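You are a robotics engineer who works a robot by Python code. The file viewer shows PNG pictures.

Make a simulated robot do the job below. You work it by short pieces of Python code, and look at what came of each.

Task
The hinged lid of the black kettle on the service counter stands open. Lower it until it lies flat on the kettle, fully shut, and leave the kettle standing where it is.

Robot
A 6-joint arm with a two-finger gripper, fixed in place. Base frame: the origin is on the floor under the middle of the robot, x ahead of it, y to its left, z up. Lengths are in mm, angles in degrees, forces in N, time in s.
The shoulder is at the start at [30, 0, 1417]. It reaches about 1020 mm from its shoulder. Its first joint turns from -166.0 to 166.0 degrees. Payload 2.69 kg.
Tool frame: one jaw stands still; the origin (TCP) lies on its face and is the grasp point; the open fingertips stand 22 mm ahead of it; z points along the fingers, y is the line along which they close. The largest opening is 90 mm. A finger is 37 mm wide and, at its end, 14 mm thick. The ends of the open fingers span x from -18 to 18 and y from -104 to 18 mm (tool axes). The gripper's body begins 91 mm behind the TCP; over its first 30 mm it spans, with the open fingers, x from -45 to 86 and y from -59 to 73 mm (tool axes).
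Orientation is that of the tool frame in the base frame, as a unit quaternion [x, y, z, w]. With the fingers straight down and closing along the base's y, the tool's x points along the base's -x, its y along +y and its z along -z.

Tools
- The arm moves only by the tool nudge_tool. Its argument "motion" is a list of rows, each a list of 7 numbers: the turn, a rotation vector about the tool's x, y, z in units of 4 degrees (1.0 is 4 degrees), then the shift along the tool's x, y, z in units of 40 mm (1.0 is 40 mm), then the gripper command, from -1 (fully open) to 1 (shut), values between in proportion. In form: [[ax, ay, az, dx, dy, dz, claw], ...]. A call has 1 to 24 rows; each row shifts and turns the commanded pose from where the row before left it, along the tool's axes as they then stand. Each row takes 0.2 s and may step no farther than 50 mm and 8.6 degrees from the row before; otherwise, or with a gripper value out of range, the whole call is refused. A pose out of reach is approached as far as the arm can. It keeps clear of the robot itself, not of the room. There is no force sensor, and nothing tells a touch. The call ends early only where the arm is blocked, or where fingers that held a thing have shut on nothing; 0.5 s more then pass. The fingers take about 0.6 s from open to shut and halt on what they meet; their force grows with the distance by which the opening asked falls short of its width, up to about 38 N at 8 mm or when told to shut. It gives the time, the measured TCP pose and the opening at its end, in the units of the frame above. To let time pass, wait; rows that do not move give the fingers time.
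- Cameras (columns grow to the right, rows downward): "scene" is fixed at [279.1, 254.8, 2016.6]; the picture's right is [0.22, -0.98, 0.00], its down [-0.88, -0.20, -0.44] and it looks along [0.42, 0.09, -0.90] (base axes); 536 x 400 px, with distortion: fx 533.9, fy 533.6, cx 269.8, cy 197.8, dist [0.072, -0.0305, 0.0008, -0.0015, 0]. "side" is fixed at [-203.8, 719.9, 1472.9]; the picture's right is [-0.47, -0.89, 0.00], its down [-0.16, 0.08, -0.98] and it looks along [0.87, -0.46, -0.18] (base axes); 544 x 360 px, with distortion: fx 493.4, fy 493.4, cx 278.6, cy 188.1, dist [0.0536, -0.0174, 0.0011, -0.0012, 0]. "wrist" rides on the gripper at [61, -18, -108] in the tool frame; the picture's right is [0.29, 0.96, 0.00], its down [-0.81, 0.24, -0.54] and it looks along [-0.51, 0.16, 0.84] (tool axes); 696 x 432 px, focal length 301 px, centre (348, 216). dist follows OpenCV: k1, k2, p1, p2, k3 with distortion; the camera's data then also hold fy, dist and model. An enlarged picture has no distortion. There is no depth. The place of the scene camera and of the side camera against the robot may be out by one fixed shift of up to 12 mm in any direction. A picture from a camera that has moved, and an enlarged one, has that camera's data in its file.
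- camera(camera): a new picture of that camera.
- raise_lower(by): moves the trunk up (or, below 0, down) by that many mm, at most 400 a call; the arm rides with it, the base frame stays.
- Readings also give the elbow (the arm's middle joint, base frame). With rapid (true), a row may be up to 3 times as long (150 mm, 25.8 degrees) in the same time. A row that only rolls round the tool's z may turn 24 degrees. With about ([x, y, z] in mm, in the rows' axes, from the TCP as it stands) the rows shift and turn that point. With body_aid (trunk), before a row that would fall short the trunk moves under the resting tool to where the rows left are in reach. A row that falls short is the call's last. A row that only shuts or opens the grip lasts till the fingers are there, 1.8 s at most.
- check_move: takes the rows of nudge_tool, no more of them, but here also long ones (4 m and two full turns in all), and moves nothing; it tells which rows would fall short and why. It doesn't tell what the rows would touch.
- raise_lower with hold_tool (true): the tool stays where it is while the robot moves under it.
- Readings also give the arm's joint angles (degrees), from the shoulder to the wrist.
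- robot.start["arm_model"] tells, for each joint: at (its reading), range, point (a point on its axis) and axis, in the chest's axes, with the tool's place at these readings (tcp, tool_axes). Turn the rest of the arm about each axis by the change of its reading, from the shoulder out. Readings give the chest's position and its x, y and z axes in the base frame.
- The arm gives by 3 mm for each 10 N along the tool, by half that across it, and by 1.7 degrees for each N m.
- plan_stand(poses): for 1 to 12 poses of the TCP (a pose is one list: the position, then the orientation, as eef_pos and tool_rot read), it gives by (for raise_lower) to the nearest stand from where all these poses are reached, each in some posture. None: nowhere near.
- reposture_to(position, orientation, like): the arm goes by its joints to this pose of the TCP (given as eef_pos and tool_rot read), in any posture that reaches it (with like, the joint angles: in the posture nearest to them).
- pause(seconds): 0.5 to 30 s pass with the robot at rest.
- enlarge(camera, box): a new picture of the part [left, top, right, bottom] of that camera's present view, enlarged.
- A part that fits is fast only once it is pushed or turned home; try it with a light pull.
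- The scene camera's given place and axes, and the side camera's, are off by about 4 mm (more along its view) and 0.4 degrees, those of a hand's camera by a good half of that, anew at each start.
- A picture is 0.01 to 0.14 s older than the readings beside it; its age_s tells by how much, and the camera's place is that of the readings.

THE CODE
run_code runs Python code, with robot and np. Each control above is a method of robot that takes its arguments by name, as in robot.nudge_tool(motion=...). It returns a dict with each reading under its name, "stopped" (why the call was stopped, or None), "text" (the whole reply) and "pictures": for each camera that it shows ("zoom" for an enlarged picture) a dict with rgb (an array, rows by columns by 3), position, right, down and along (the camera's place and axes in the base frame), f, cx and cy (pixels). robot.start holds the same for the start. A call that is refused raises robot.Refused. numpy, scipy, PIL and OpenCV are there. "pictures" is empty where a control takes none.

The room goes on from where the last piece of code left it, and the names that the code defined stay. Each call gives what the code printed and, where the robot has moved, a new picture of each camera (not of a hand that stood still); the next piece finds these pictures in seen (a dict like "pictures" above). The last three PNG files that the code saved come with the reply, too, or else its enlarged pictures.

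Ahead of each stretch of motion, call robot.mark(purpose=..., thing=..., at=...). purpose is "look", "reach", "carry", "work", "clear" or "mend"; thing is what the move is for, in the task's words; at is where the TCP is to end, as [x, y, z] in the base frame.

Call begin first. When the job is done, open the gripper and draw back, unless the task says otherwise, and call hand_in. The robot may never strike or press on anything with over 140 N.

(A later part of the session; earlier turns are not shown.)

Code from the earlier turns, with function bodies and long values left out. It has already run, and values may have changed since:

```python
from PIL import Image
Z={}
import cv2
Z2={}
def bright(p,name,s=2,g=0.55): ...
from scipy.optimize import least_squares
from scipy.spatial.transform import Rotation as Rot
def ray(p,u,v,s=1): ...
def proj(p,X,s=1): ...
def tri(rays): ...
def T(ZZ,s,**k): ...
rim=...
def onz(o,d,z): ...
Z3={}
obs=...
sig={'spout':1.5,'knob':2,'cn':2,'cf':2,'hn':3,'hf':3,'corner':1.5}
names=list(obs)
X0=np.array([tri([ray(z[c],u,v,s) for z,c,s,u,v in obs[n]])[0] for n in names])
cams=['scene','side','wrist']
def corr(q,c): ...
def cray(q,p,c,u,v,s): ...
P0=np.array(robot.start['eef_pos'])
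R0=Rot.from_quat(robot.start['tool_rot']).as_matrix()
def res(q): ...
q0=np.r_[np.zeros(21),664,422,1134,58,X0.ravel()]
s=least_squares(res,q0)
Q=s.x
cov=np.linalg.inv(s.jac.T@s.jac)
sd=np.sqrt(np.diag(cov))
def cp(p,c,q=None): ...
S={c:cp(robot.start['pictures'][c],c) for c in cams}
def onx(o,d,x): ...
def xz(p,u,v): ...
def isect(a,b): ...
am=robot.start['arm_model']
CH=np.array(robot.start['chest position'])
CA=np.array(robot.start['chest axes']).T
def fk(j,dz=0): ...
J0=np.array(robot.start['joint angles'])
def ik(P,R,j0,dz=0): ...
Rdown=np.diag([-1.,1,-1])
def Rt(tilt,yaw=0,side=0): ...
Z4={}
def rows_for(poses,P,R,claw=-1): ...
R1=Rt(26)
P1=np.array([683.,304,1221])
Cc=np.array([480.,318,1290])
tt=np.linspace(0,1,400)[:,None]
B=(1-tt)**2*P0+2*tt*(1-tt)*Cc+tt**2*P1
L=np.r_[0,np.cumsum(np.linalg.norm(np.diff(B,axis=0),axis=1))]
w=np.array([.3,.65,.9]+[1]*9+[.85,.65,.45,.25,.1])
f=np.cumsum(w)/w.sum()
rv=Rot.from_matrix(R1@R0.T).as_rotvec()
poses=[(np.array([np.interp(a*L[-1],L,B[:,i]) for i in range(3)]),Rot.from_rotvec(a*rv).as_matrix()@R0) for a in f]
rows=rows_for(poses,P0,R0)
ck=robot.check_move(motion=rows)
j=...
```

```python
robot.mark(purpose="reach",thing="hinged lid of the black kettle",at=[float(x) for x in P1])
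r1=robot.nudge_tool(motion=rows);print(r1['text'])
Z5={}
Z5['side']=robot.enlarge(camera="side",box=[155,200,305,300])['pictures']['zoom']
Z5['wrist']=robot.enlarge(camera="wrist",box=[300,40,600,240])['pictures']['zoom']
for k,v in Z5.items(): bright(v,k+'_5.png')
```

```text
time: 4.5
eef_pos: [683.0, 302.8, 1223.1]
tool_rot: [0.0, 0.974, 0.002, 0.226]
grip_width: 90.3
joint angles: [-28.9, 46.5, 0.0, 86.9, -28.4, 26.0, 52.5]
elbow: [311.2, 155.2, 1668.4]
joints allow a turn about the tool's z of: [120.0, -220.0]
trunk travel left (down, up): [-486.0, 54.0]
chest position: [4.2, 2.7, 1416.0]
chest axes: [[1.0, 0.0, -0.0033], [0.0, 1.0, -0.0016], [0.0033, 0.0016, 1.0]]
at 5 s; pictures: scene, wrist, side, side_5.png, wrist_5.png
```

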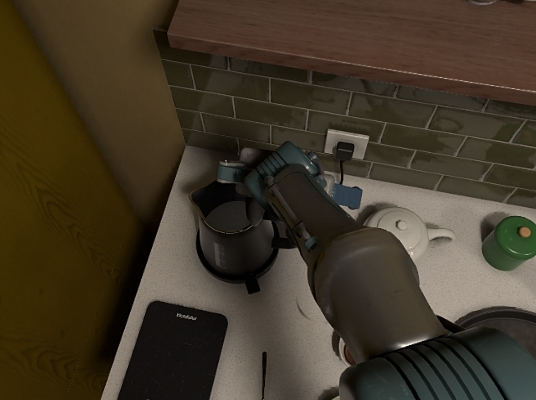

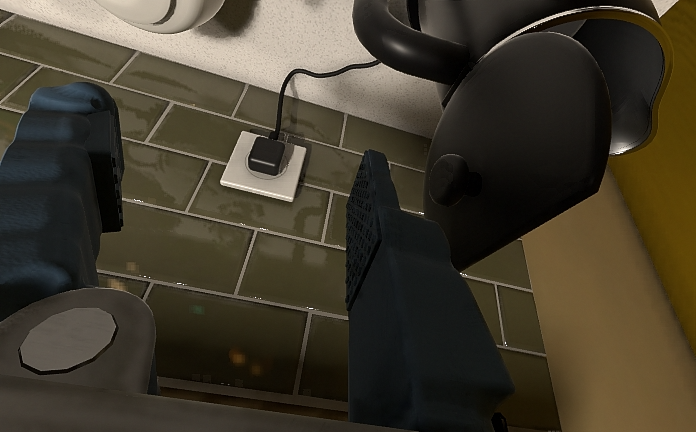

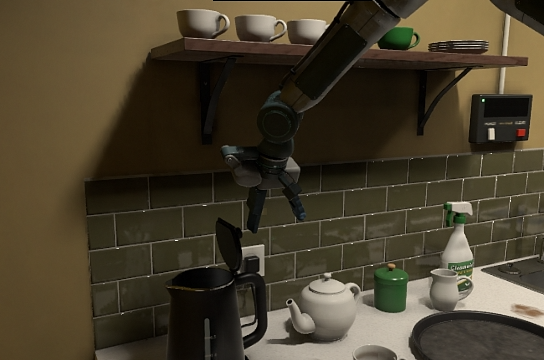

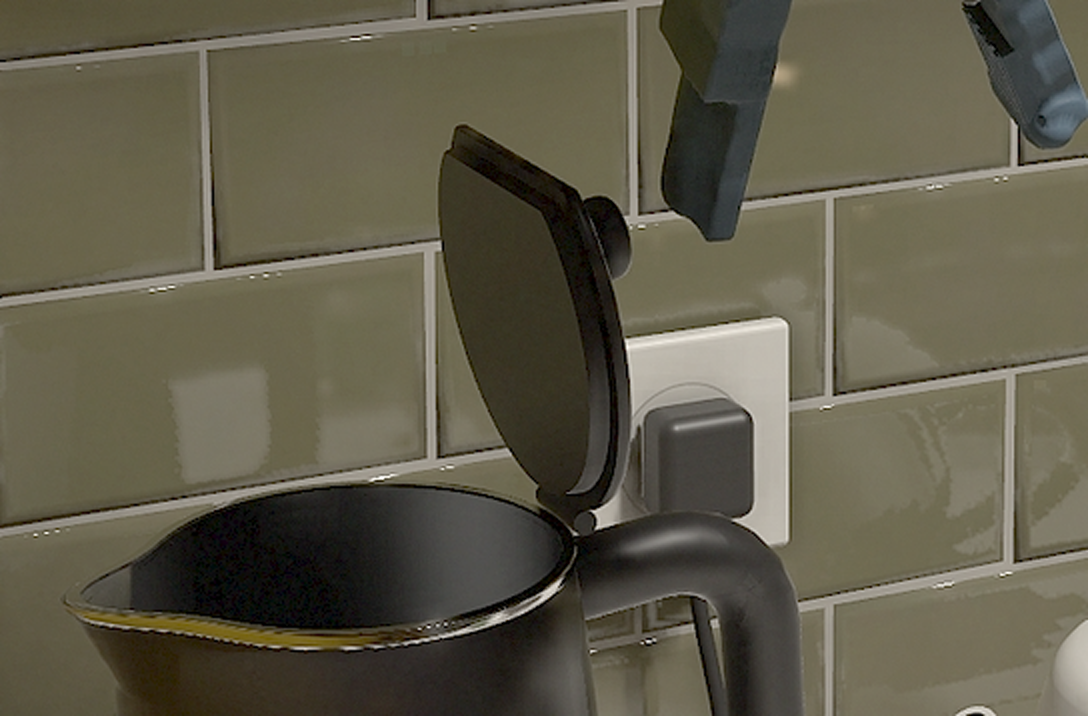

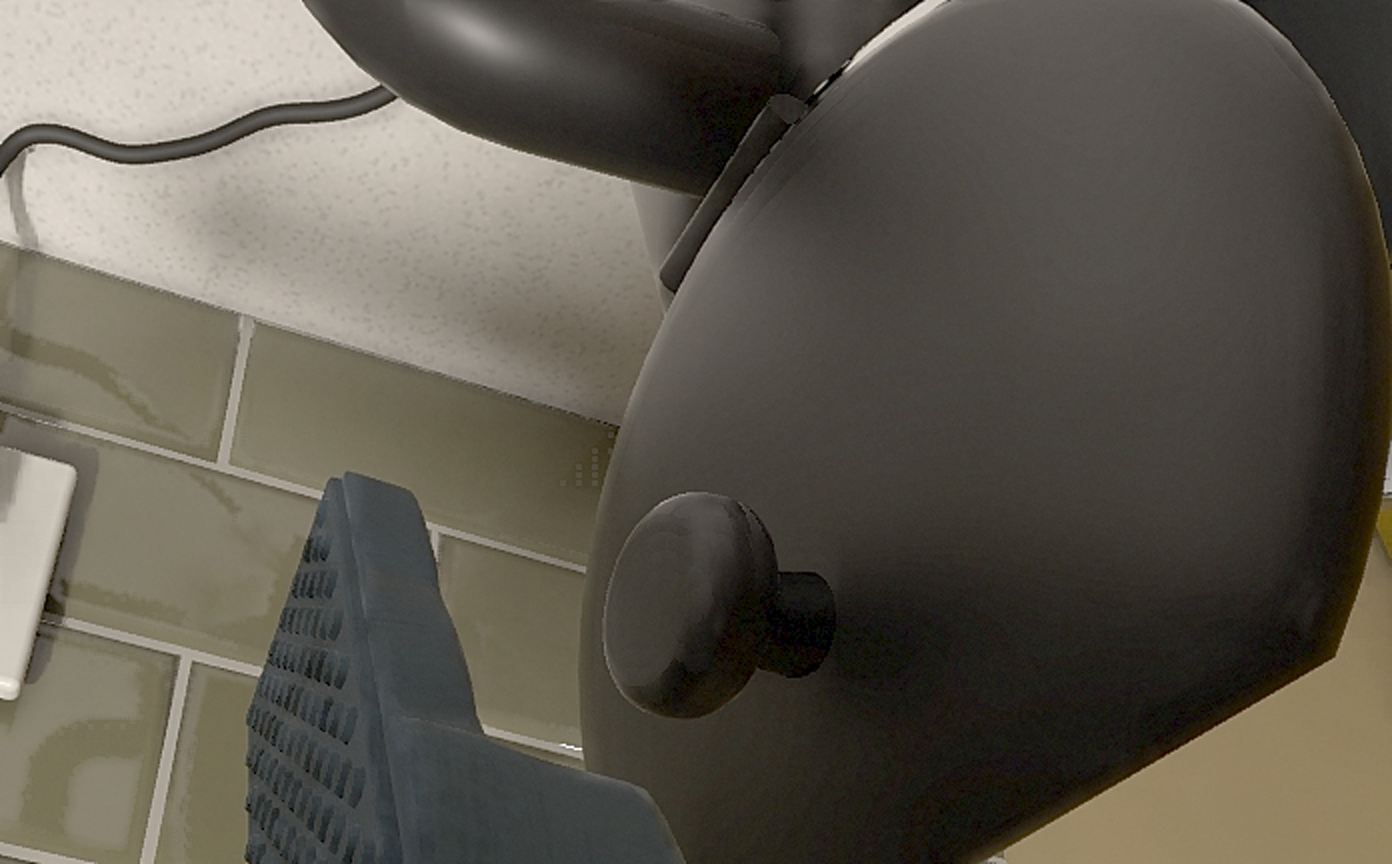

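```python
W1={'wrist':seen['wrist']}
Pm=np.array(r1['eef_pos']);Rm=Rot.from_quat(r1['tool_rot']).as_matrix()
obs['knob']+= [(Z5,'wrist',2,691,604)]
obs['cn']=[(Z2,'scene',2,560,460),(Z2,'side',2,652,138),(Z5,'wrist',2,1336,656)]
obs['hn']=[(Z2,'scene',2,694,577),(Z2,'side',2,676,524),(Z5,'wrist',2,788,109)]
obs['hf']=[(Z2,'scene',2,722,452),(Z2,'side',2,628,492),(Z5,'wrist',2,675,280)]
obs['tip']=[(Z3,'side',2,366,686),(Z3,'wrist',2,1338,380)]
obs['tipb']=[(Z3,'side',2,330,686),(Z4,'wrist',2,648,205)]
obs['tip2']=[(Z5,'side',2,731,240),(Z5,'wrist',2,347,472)]
obs['tipb2']=[(Z5,'side',2,707,240),(Z5,'wrist',2,413,492)]
sig.update(knob=1,cn=1.2,hn=1,hf=1.5)
names=list(obs)
A0=np.array([robot.start['pictures']['wrist'][k] for k in('right','down','along')]).T
def corr2(q,p,c):
    t,R=corr(q,c)
    if c=='wrist':
        M=np.array([p[k] for k in('right','down','along')]).T@A0.T
        t=M@t;R=M@R@M.T
    return t,R
def cray(q,p,c,u,v,s):
    o,d=ray(p,u,v,s);t,R=corr2(q,p,c);return o+t,R@d
def cp(p,c):
    t,R=corr2(Q,p,c);p=dict(p);p['position']=p['position']+t
    for k in('right','down','along'):p[k]=R@p[k]
    return p
def res2(q):
    X=dict(zip(names,q[25:].reshape(-1,3)))
    e=[(R0.T@(X[a]-P0)-Rm.T@(X[a+'2']-Pm))/0.7 for a in('tip','tipb')]
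    return np.r_[res(q),e[0],e[1]]
X0=np.array([tri([ray(z[c],u,v,s) for z,c,s,u,v in obs[n]])[0] for n in names])
s=least_squares(res2,np.r_[Q[:25],X0.ravel()]);Q=s.x
print('cost',s.cost,Q[:3].round(1));print(Q[3:21].reshape(3,6).round(2));print('rim',Q[21:25])
sd=np.sqrt(np.diag(np.linalg.inv(s.jac.T@s.jac)))
X=dict(zip(names,Q[25:].reshape(-1,3)))
for n,e in zip(names,sd[25:].reshape(-1,3)):
    x=X[n];print(n,x.round(1),e.round(1),[round(float(np.linalg.norm(np.cross(x-cray(Q,z[c],c,u,v,s_)[0],cray(Q,z[c],c,u,v,s_)[1]))),1) for z,c,s_,u,v in obs[n]])
print(Rm.T@(X['tip2']-Pm),Rm.T@(X['tipb2']-Pm))
kx=X['knob'][0]
print('knob top centre',onx(*cray(Q,Z5['wrist'],'wrist',655,610,2),kx),onx(*cray(Q,Z2['scene'],'scene',779,360,2),kx))
print('stem base',onx(*cray(Q,Z5['wrist'],'wrist',803,625,2),kx),onx(*cray(Q,Z2['scene'],'scene',686,347,2),kx))
# lid flange plane: fit circle to the flange's lower edge in the side view
pts=[(652,140),(672,200),(692,280),(703,360),(703,430),(690,478)]
pts2=[(628,168),(655,240),(674,330),(681,410),(672,470),(650,492),(610,470),(570,400),(535,310),(512,220),(505,140),(512,98)]
def rl(q):
    th=np.radians(q[0]);u=np.array([0,np.cos(th),np.sin(th)]);n=np.array([0,-np.sin(th),np.cos(th)]);C=np.array([kx,q[1],q[2]])
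    r=[]
    for uv in pts2:
        o,d=cray(Q,Z2['side'],'side',*uv,2);P=o+d*((C-o)@n)/(d@n);r.append(np.linalg.norm(P-C)-q[3])
    return r
sl=least_squares(rl,[78,370,1185,52]);print('plug circle',sl.x,sl.fun.round(1))
```

```text
cost 22.514047059254175 [-0.5 -0.3 -5.1]
[[ 0.44  2.21 -0.7   0.27  0.01 -0.18]
 [-0.55 -2.27 -0.34 -0.13  0.46  0.13]
 [-0.08 -2.62  1.02 -0.02 -0.09 -0.01]]
rim [ 674.26662838  419.86586939 1119.38835174   59.9642123 ]
lcd [328.5 509.2 931.7] [2.1 1.5 4.3] [0.3, 0.3]
logo [493.5 480.6 927.9] [2.2 1.5 3.2] [0.4, 0.4]
spoon [461.2 312.7 914.1] [2.1 1.6 3.1] [0.2, 0.2]
switch [578.1 362.8 947. ] [2.2 1.5 2.8] [0.2, 0.2]
scratch [442.7 462.  927.5] [2.2 1.5 3.4] [0.0, 0.0]
corner [893.7 601.3 905.6] [4.5 2.2 4.9] [1.5, 1.5]
teaspout [ 695.3  216.4 1021.7] [2.1 1.6 2. ] [0.0, 0.1, 0.1]
gtop [ 610.8  438.2 1067.1] [1.9 1.4 1.8] [0.2, 1.0, 1.1]
g15 [ 604.8  437.7 1032.2] [2.  1.4 2. ] [0.7, 0.9, 0.5]
spout [ 670.7  500.4 1122.3] [2.6 1.6 2.3] [0.5, 0.7, 0.2]
knob [ 674.8  345.6 1200.6] [1.8 1.3 1.6] [0.8, 0.5, 0.7]
cn [ 634.3  374.1 1226.5] [1.7 1.5 1.6] [0.7, 0.3, 0.5]
cf [ 715.3  372.8 1226.4] [3.1 2.  2.7] [0.9, 0.9]
hn [ 660.9  357.2 1123.3] [1.8 1.4 1.8] [0.6, 0.7, 0.3]
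hf [ 690.2  357.8 1122. ] [2.1 1.5 2.2] [0.2, 0.6, 0.4]
tip [ 184.4  567.  1368.4] [1.6 1.1 1.2] [0.4, 0.7]
tipb [ 184.2  574.4 1369.2] [1.6 1.2 1.4] [0.1, 0.7]
tip2 [ 676.1  306.6 1194.4] [1.6 1.2 1.3] [0.4, 0.8]
tipb2 [ 675.6  314.1 1195.2] [1.7 1.2 1.4] [0.0, 0.7]
[18.80921556  3.73358388 22.73777991] [18.91892447 11.18258183 21.82948114]
knob top centre [ 674.77256022  342.13982389 1202.17903175] [ 674.77256022  342.04743657 1201.69261614]
stem base [ 674.77256022  360.11872823 1198.34022215] [ 674.77256022  360.46860485 1199.53388708]
plug circle [  81.68648496  373.26760641 1183.35698911   52.06904873] [ 0.2  0.6 -0.9 -0.6  0.   0.6  1.2 -1.  -1.   0.6  0.7 -0.5]
at 5 s; pictures: none, as the robot has not moved
```

```python
H=np.array([675.,357.5,1122.7]);c_now=X['tipb2'].copy()
def arc(th,u,n=27):
    t=np.radians(th);return H+u*np.array([0,np.cos(t),np.sin(t)])+n*np.array([0,-np.sin(t),np.cos(t)])
path=[c_now]+[arc(th,np.interp(th,[0,81],[79,75])) for th in np.linspace(81,-1.2,80)]
path=np.array(path);L=np.r_[0,np.cumsum(np.linalg.norm(np.diff(path,axis=0),axis=1))]
w=np.array([.5,.8,.8,.8,.9]+[1]*8+[.8,.6,.45,.3,.2]);f=np.cumsum(w)/w.sum()
poses=[(Pm+np.array([np.interp(a*L[-1],L,path[:,i]) for i in range(3)])-c_now,Rm) for a in f]
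rows=rows_for(poses,Pm,Rm);print(poses[-1][0],path[-1])
ck=robot.check_move(motion=rows);print(ck['text'])
if 'every row is in reach' in ck['text']:
    robot.mark(purpose="work",thing="hinged lid of the black kettle",at=[float(round(x,1)) for x in poses[-1][0]])
    r2=robot.nudge_tool(motion=rows);print(r2['text'])
    Z6={}
    Z6['side']=robot.enlarge(camera="side",box=[155,210,285,296])['pictures']['zoom']
    Z6['wrist']=robot.enlarge(camera="wrist",box=[210,0,560,230])['pictures']['zoom']
    for k,v in Z6.items(): bright(v,k+'_6.png')
```

```text
[ 682.38322743  425.76345169 1175.92593782] [ 675.          437.04811933 1148.03962728]
every row is in reach
time: 8.2
eef_pos: [681.6, 425.0, 1179.4]
tool_rot: [0.001, 0.974, 0.001, 0.226]
grip_width: 90.3
joint angles: [-37.8, 58.7, 0.0, 69.1, -28.5, 34.1, 59.2]
elbow: [320.8, 224.5, 1593.9]
joints allow a turn about the tool's z of: [110.0, -230.0]
trunk travel left (down, up): [-486.0, 54.0]
chest position: [3.9, 3.2, 1416.1]
chest axes: [[1.0, -0.0001, -0.0031], [0.0001, 1.0, -0.0019], [0.0031, 0.0019, 1.0]]
at 8 s; pictures: scene, wrist, side, side_6.png, wrist_6.png
```

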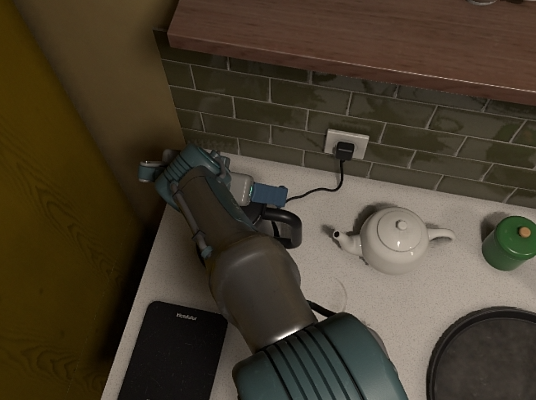

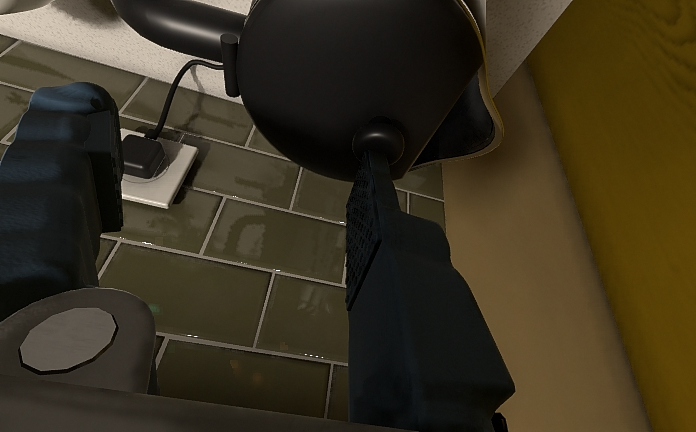

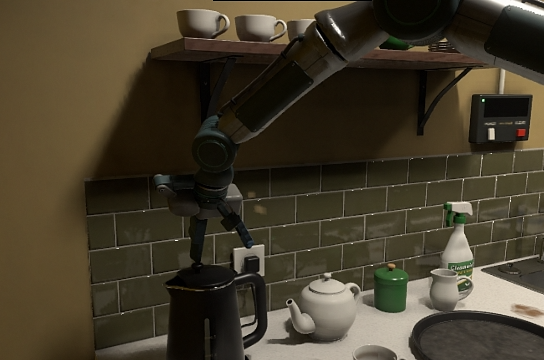

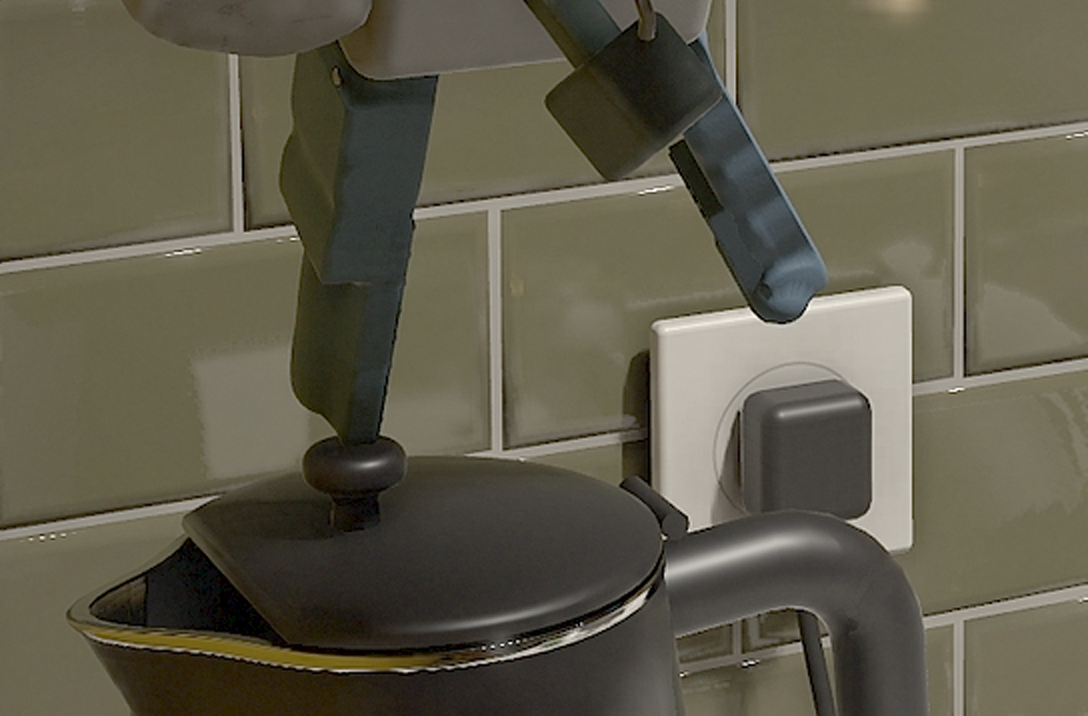

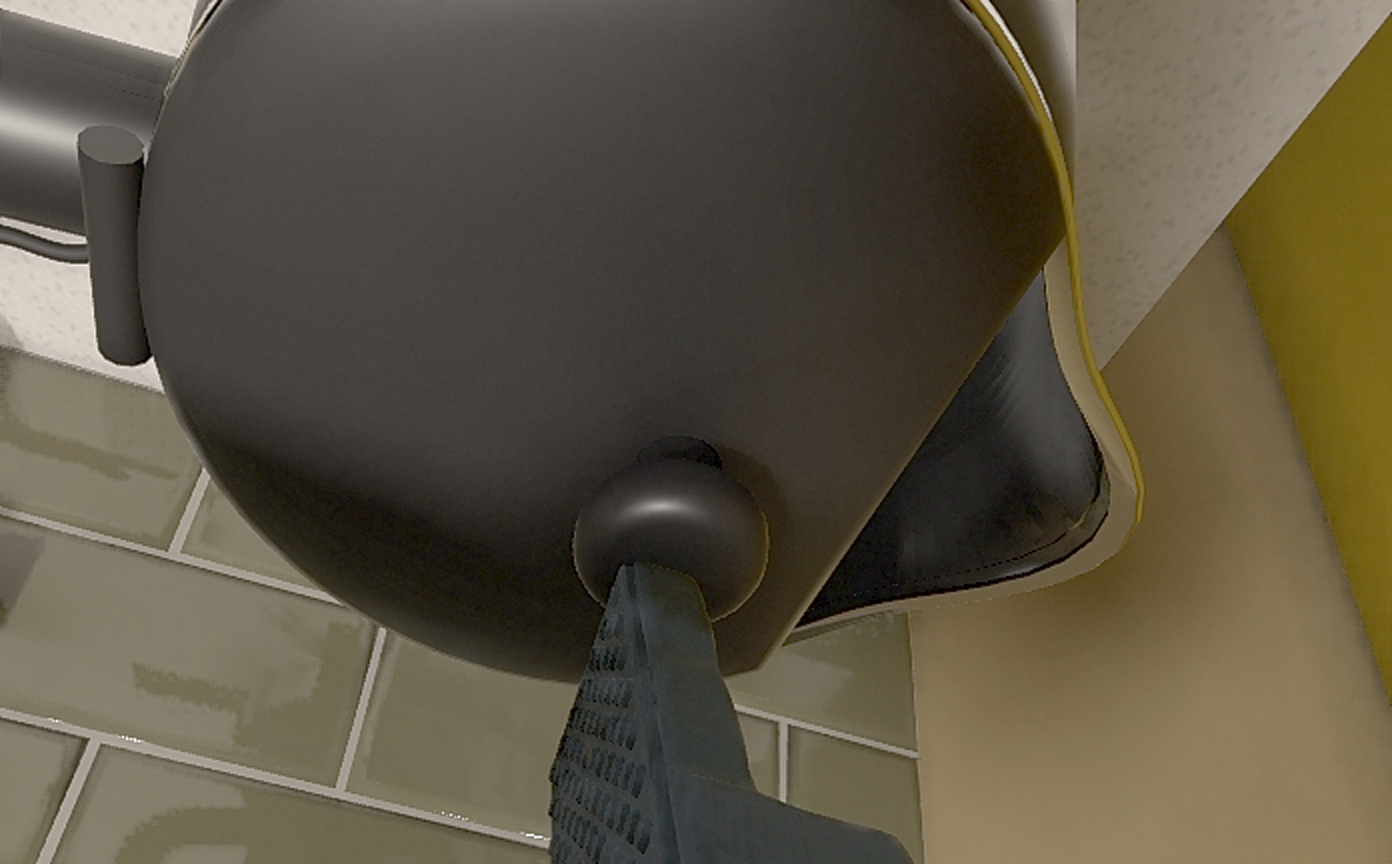

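```python
def TT(*a): return tri([cray(Q,z[c],c,u,v,s) for z,c,s,u,v in a])
cn=TT((Z6,'side',2,291,645),(Z6,'wrist',2,1064,235));cf=TT((Z6,'side',2,184,527),(Z6,'wrist',2,763,668));hn=TT((Z6,'side',2,676,524),(Z6,'wrist',2,111,145))
print(cn,cf,hn)
a=robot.enlarge(camera="side",box=[160,255,250,310])['pictures']['zoom'];bright(a,'gap.png',2,0.45)
b=robot.enlarge(camera="wrist",box=[420,0,540,100])['pictures']['zoom'];bright(b,'gap2.png',2,0.45);
```

```text
(array([ 637.5,  461. , 1120.9]), [1.0, 1.0]) (array([ 719. ,  460.9, 1121.3]), [0.5, 0.5]) (array([ 662.7,  356.3, 1123. ]), [0.8, 0.8])
at 8 s; pictures: gap.png, gap2.png
```

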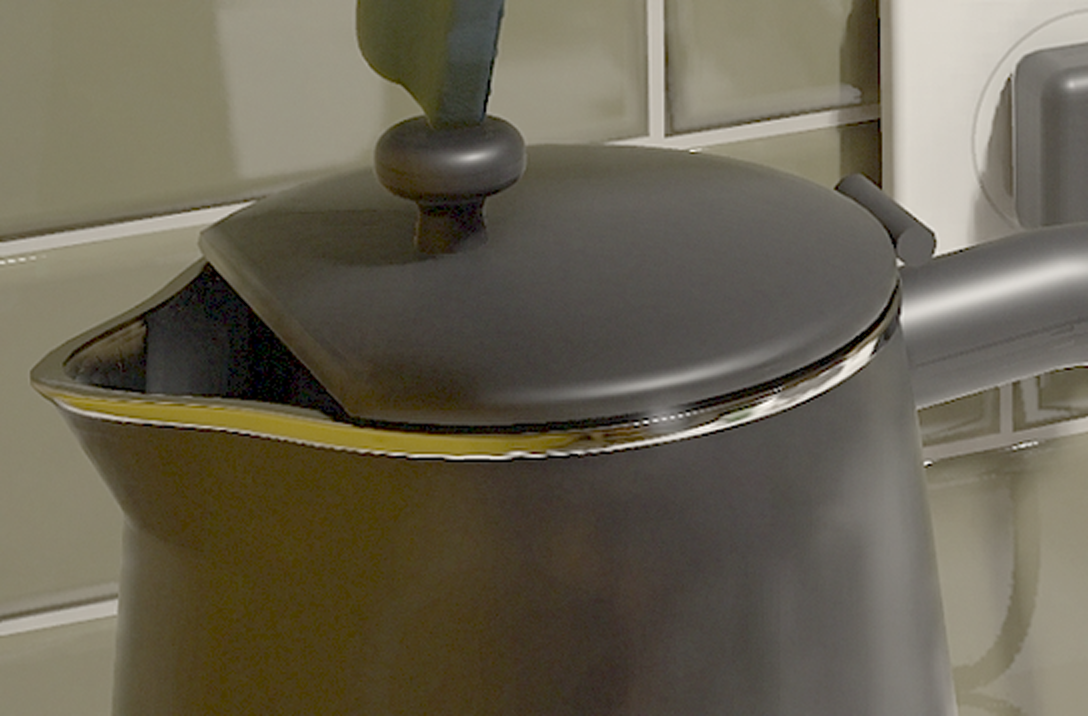

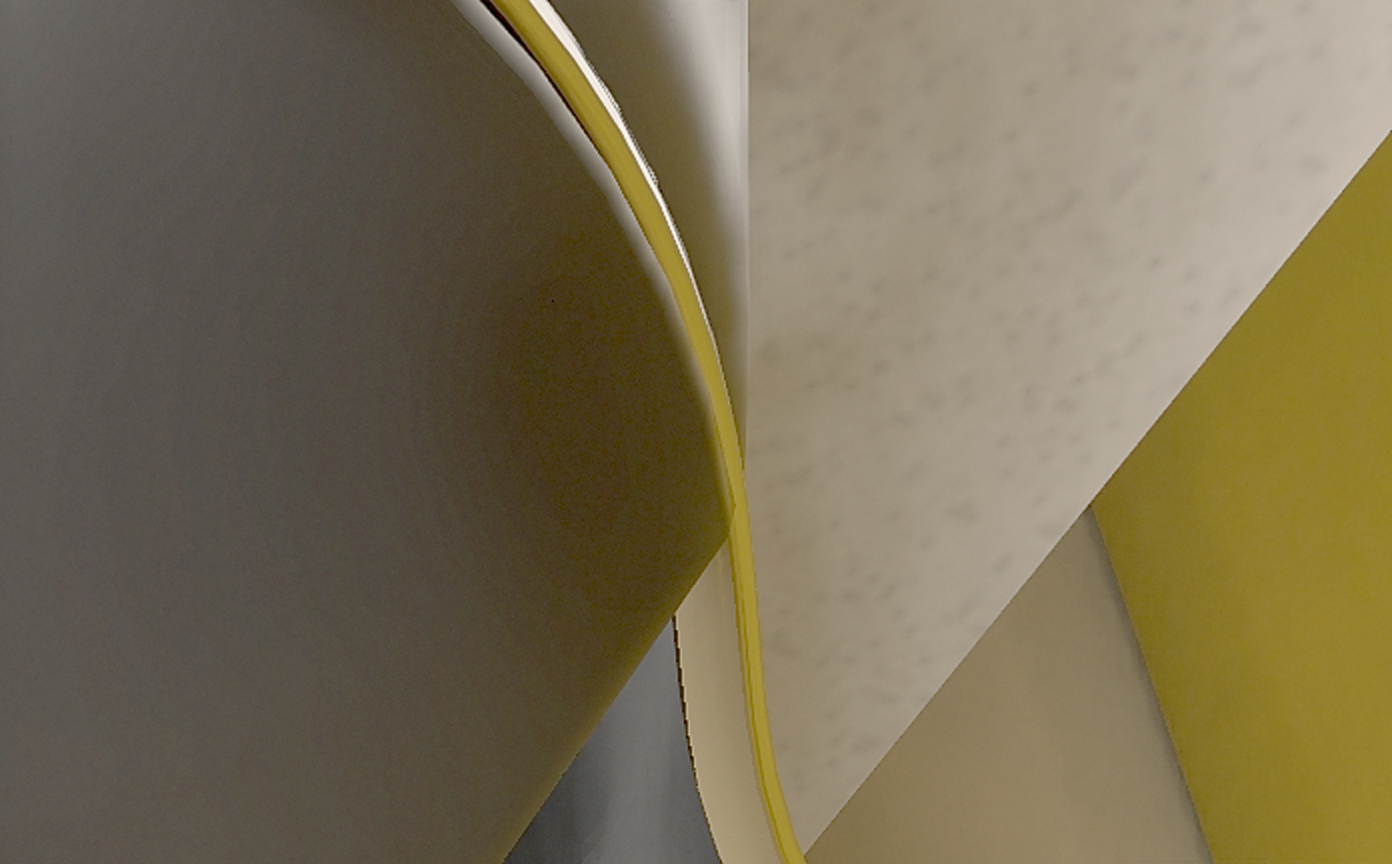

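```python
P2=np.array(r2['eef_pos']);R2=Rot.from_quat(r2['tool_rot']).as_matrix()
P3=P2+[-120,0,110];C3=P2+[-15,0,65]
w=np.array([.3,.65,1,1,1,.7,.35]);f=np.cumsum(w)/w.sum()
poses=[((1-t)**2*P2+2*t*(1-t)*C3+t*t*P3,R2) for t in f]
rows=rows_for(poses,P2,R2)
ck=robot.check_move(motion=rows);print(ck['text'])
if 'every row is in reach' in ck['text']:
    robot.mark(purpose="clear",thing="hinged lid of the black kettle",at=[float(round(x,1)) for x in P3])
    r3=robot.nudge_tool(motion=rows);print(r3['text'])
    a2=robot.enlarge(camera="side",box=[160,255,250,310])['pictures']['zoom'];bright(a2,'gap3.png',2,0.45)
    b2=robot.enlarge(camera="wrist",box=[120,0,470,230])['pictures']['zoom'];bright(b2,'gap4.png',2,0.5)
```

```text
every row is in reach
time: 10.1
eef_pos: [560.3, 426.6, 1284.1]
tool_rot: [0.001, 0.974, 0.003, 0.226]
grip_width: 90.3
joint angles: [-45.0, 38.6, 0.0, 91.1, -32.2, 35.3, 69.2]
elbow: [230.7, 202.3, 1710.3]
joints allow a turn about the tool's z of: [100.0, -240.0]
trunk travel left (down, up): [-486.0, 54.0]
chest position: [4.3, 3.8, 1415.8]
chest axes: [[1.0, -0.0001, -0.0026], [0.0001, 1.0, -0.0022], [0.0026, 0.0022, 1.0]]
at 10 s; pictures: scene, wrist, side, gap3.png, gap4.png
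```

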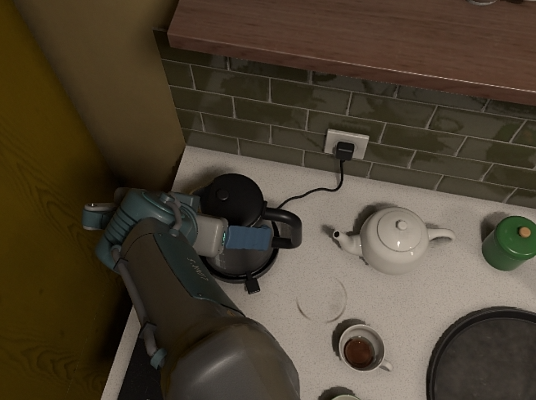

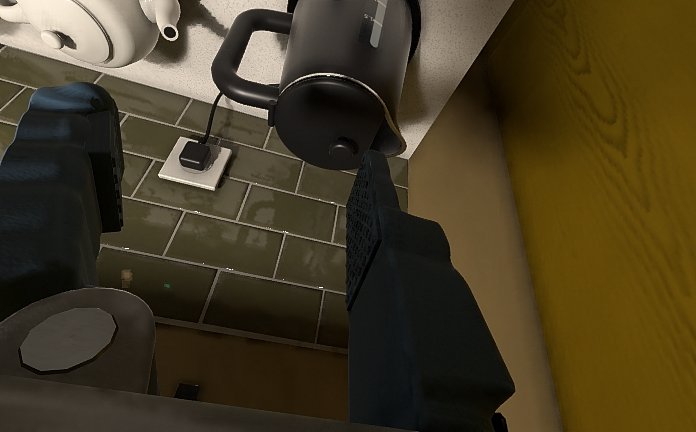

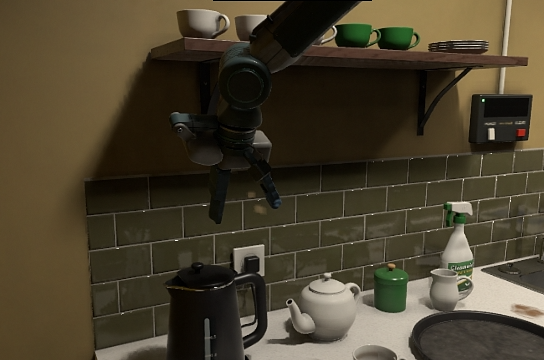

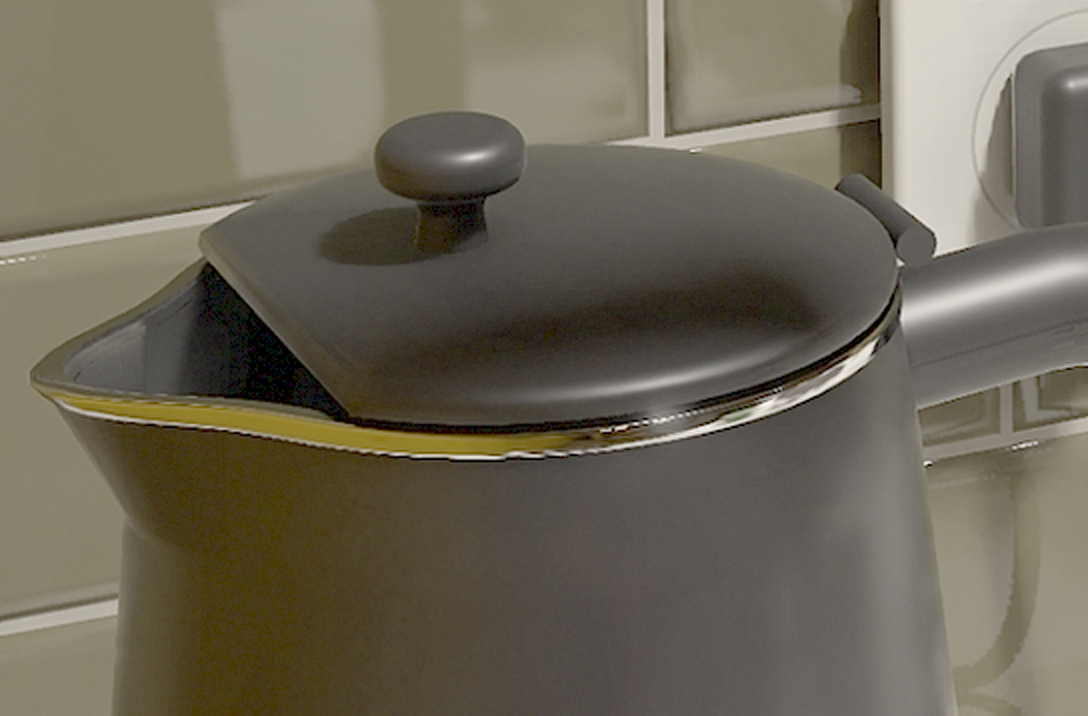

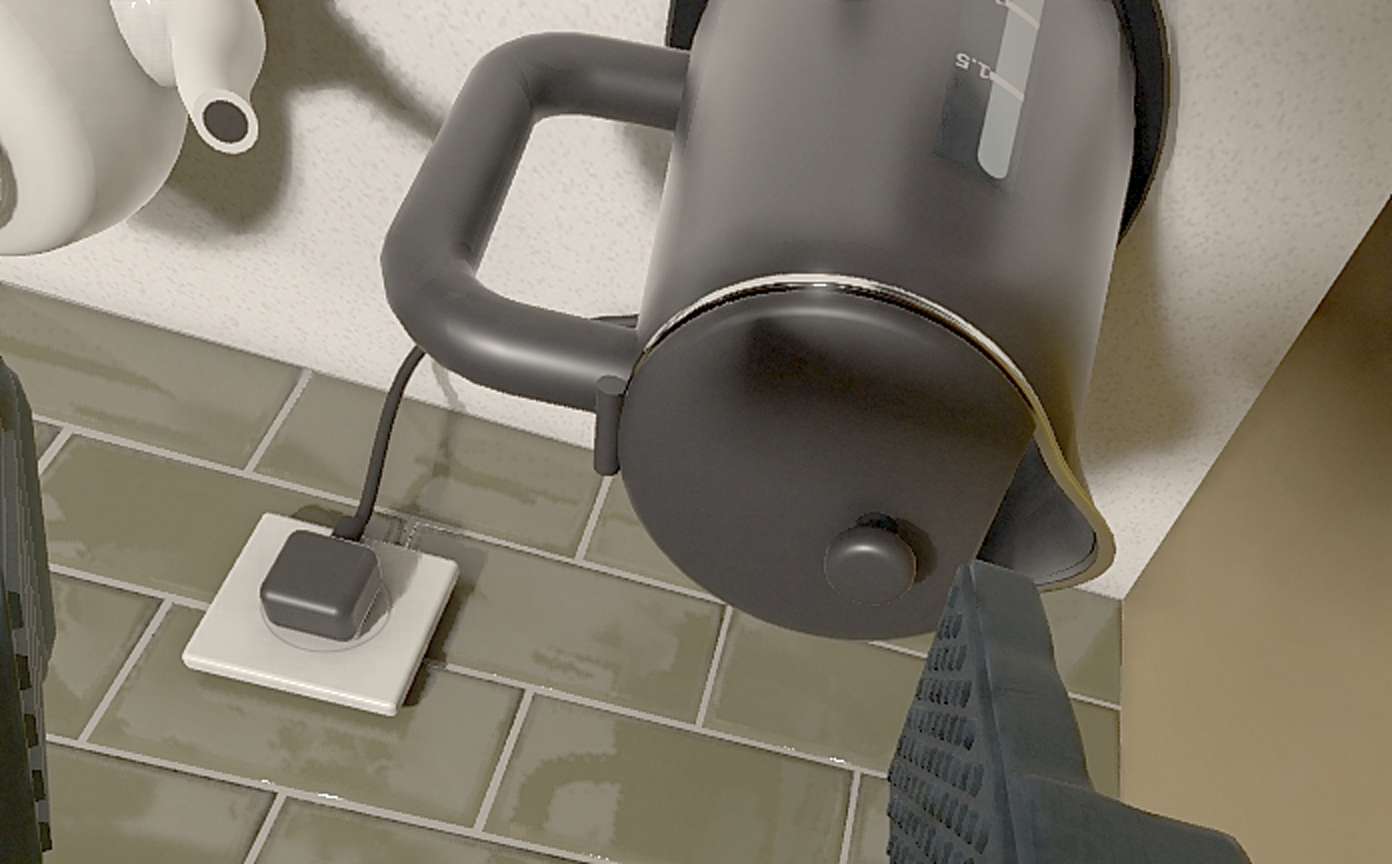

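Request:
hand_in()

```text
Handed in.
```

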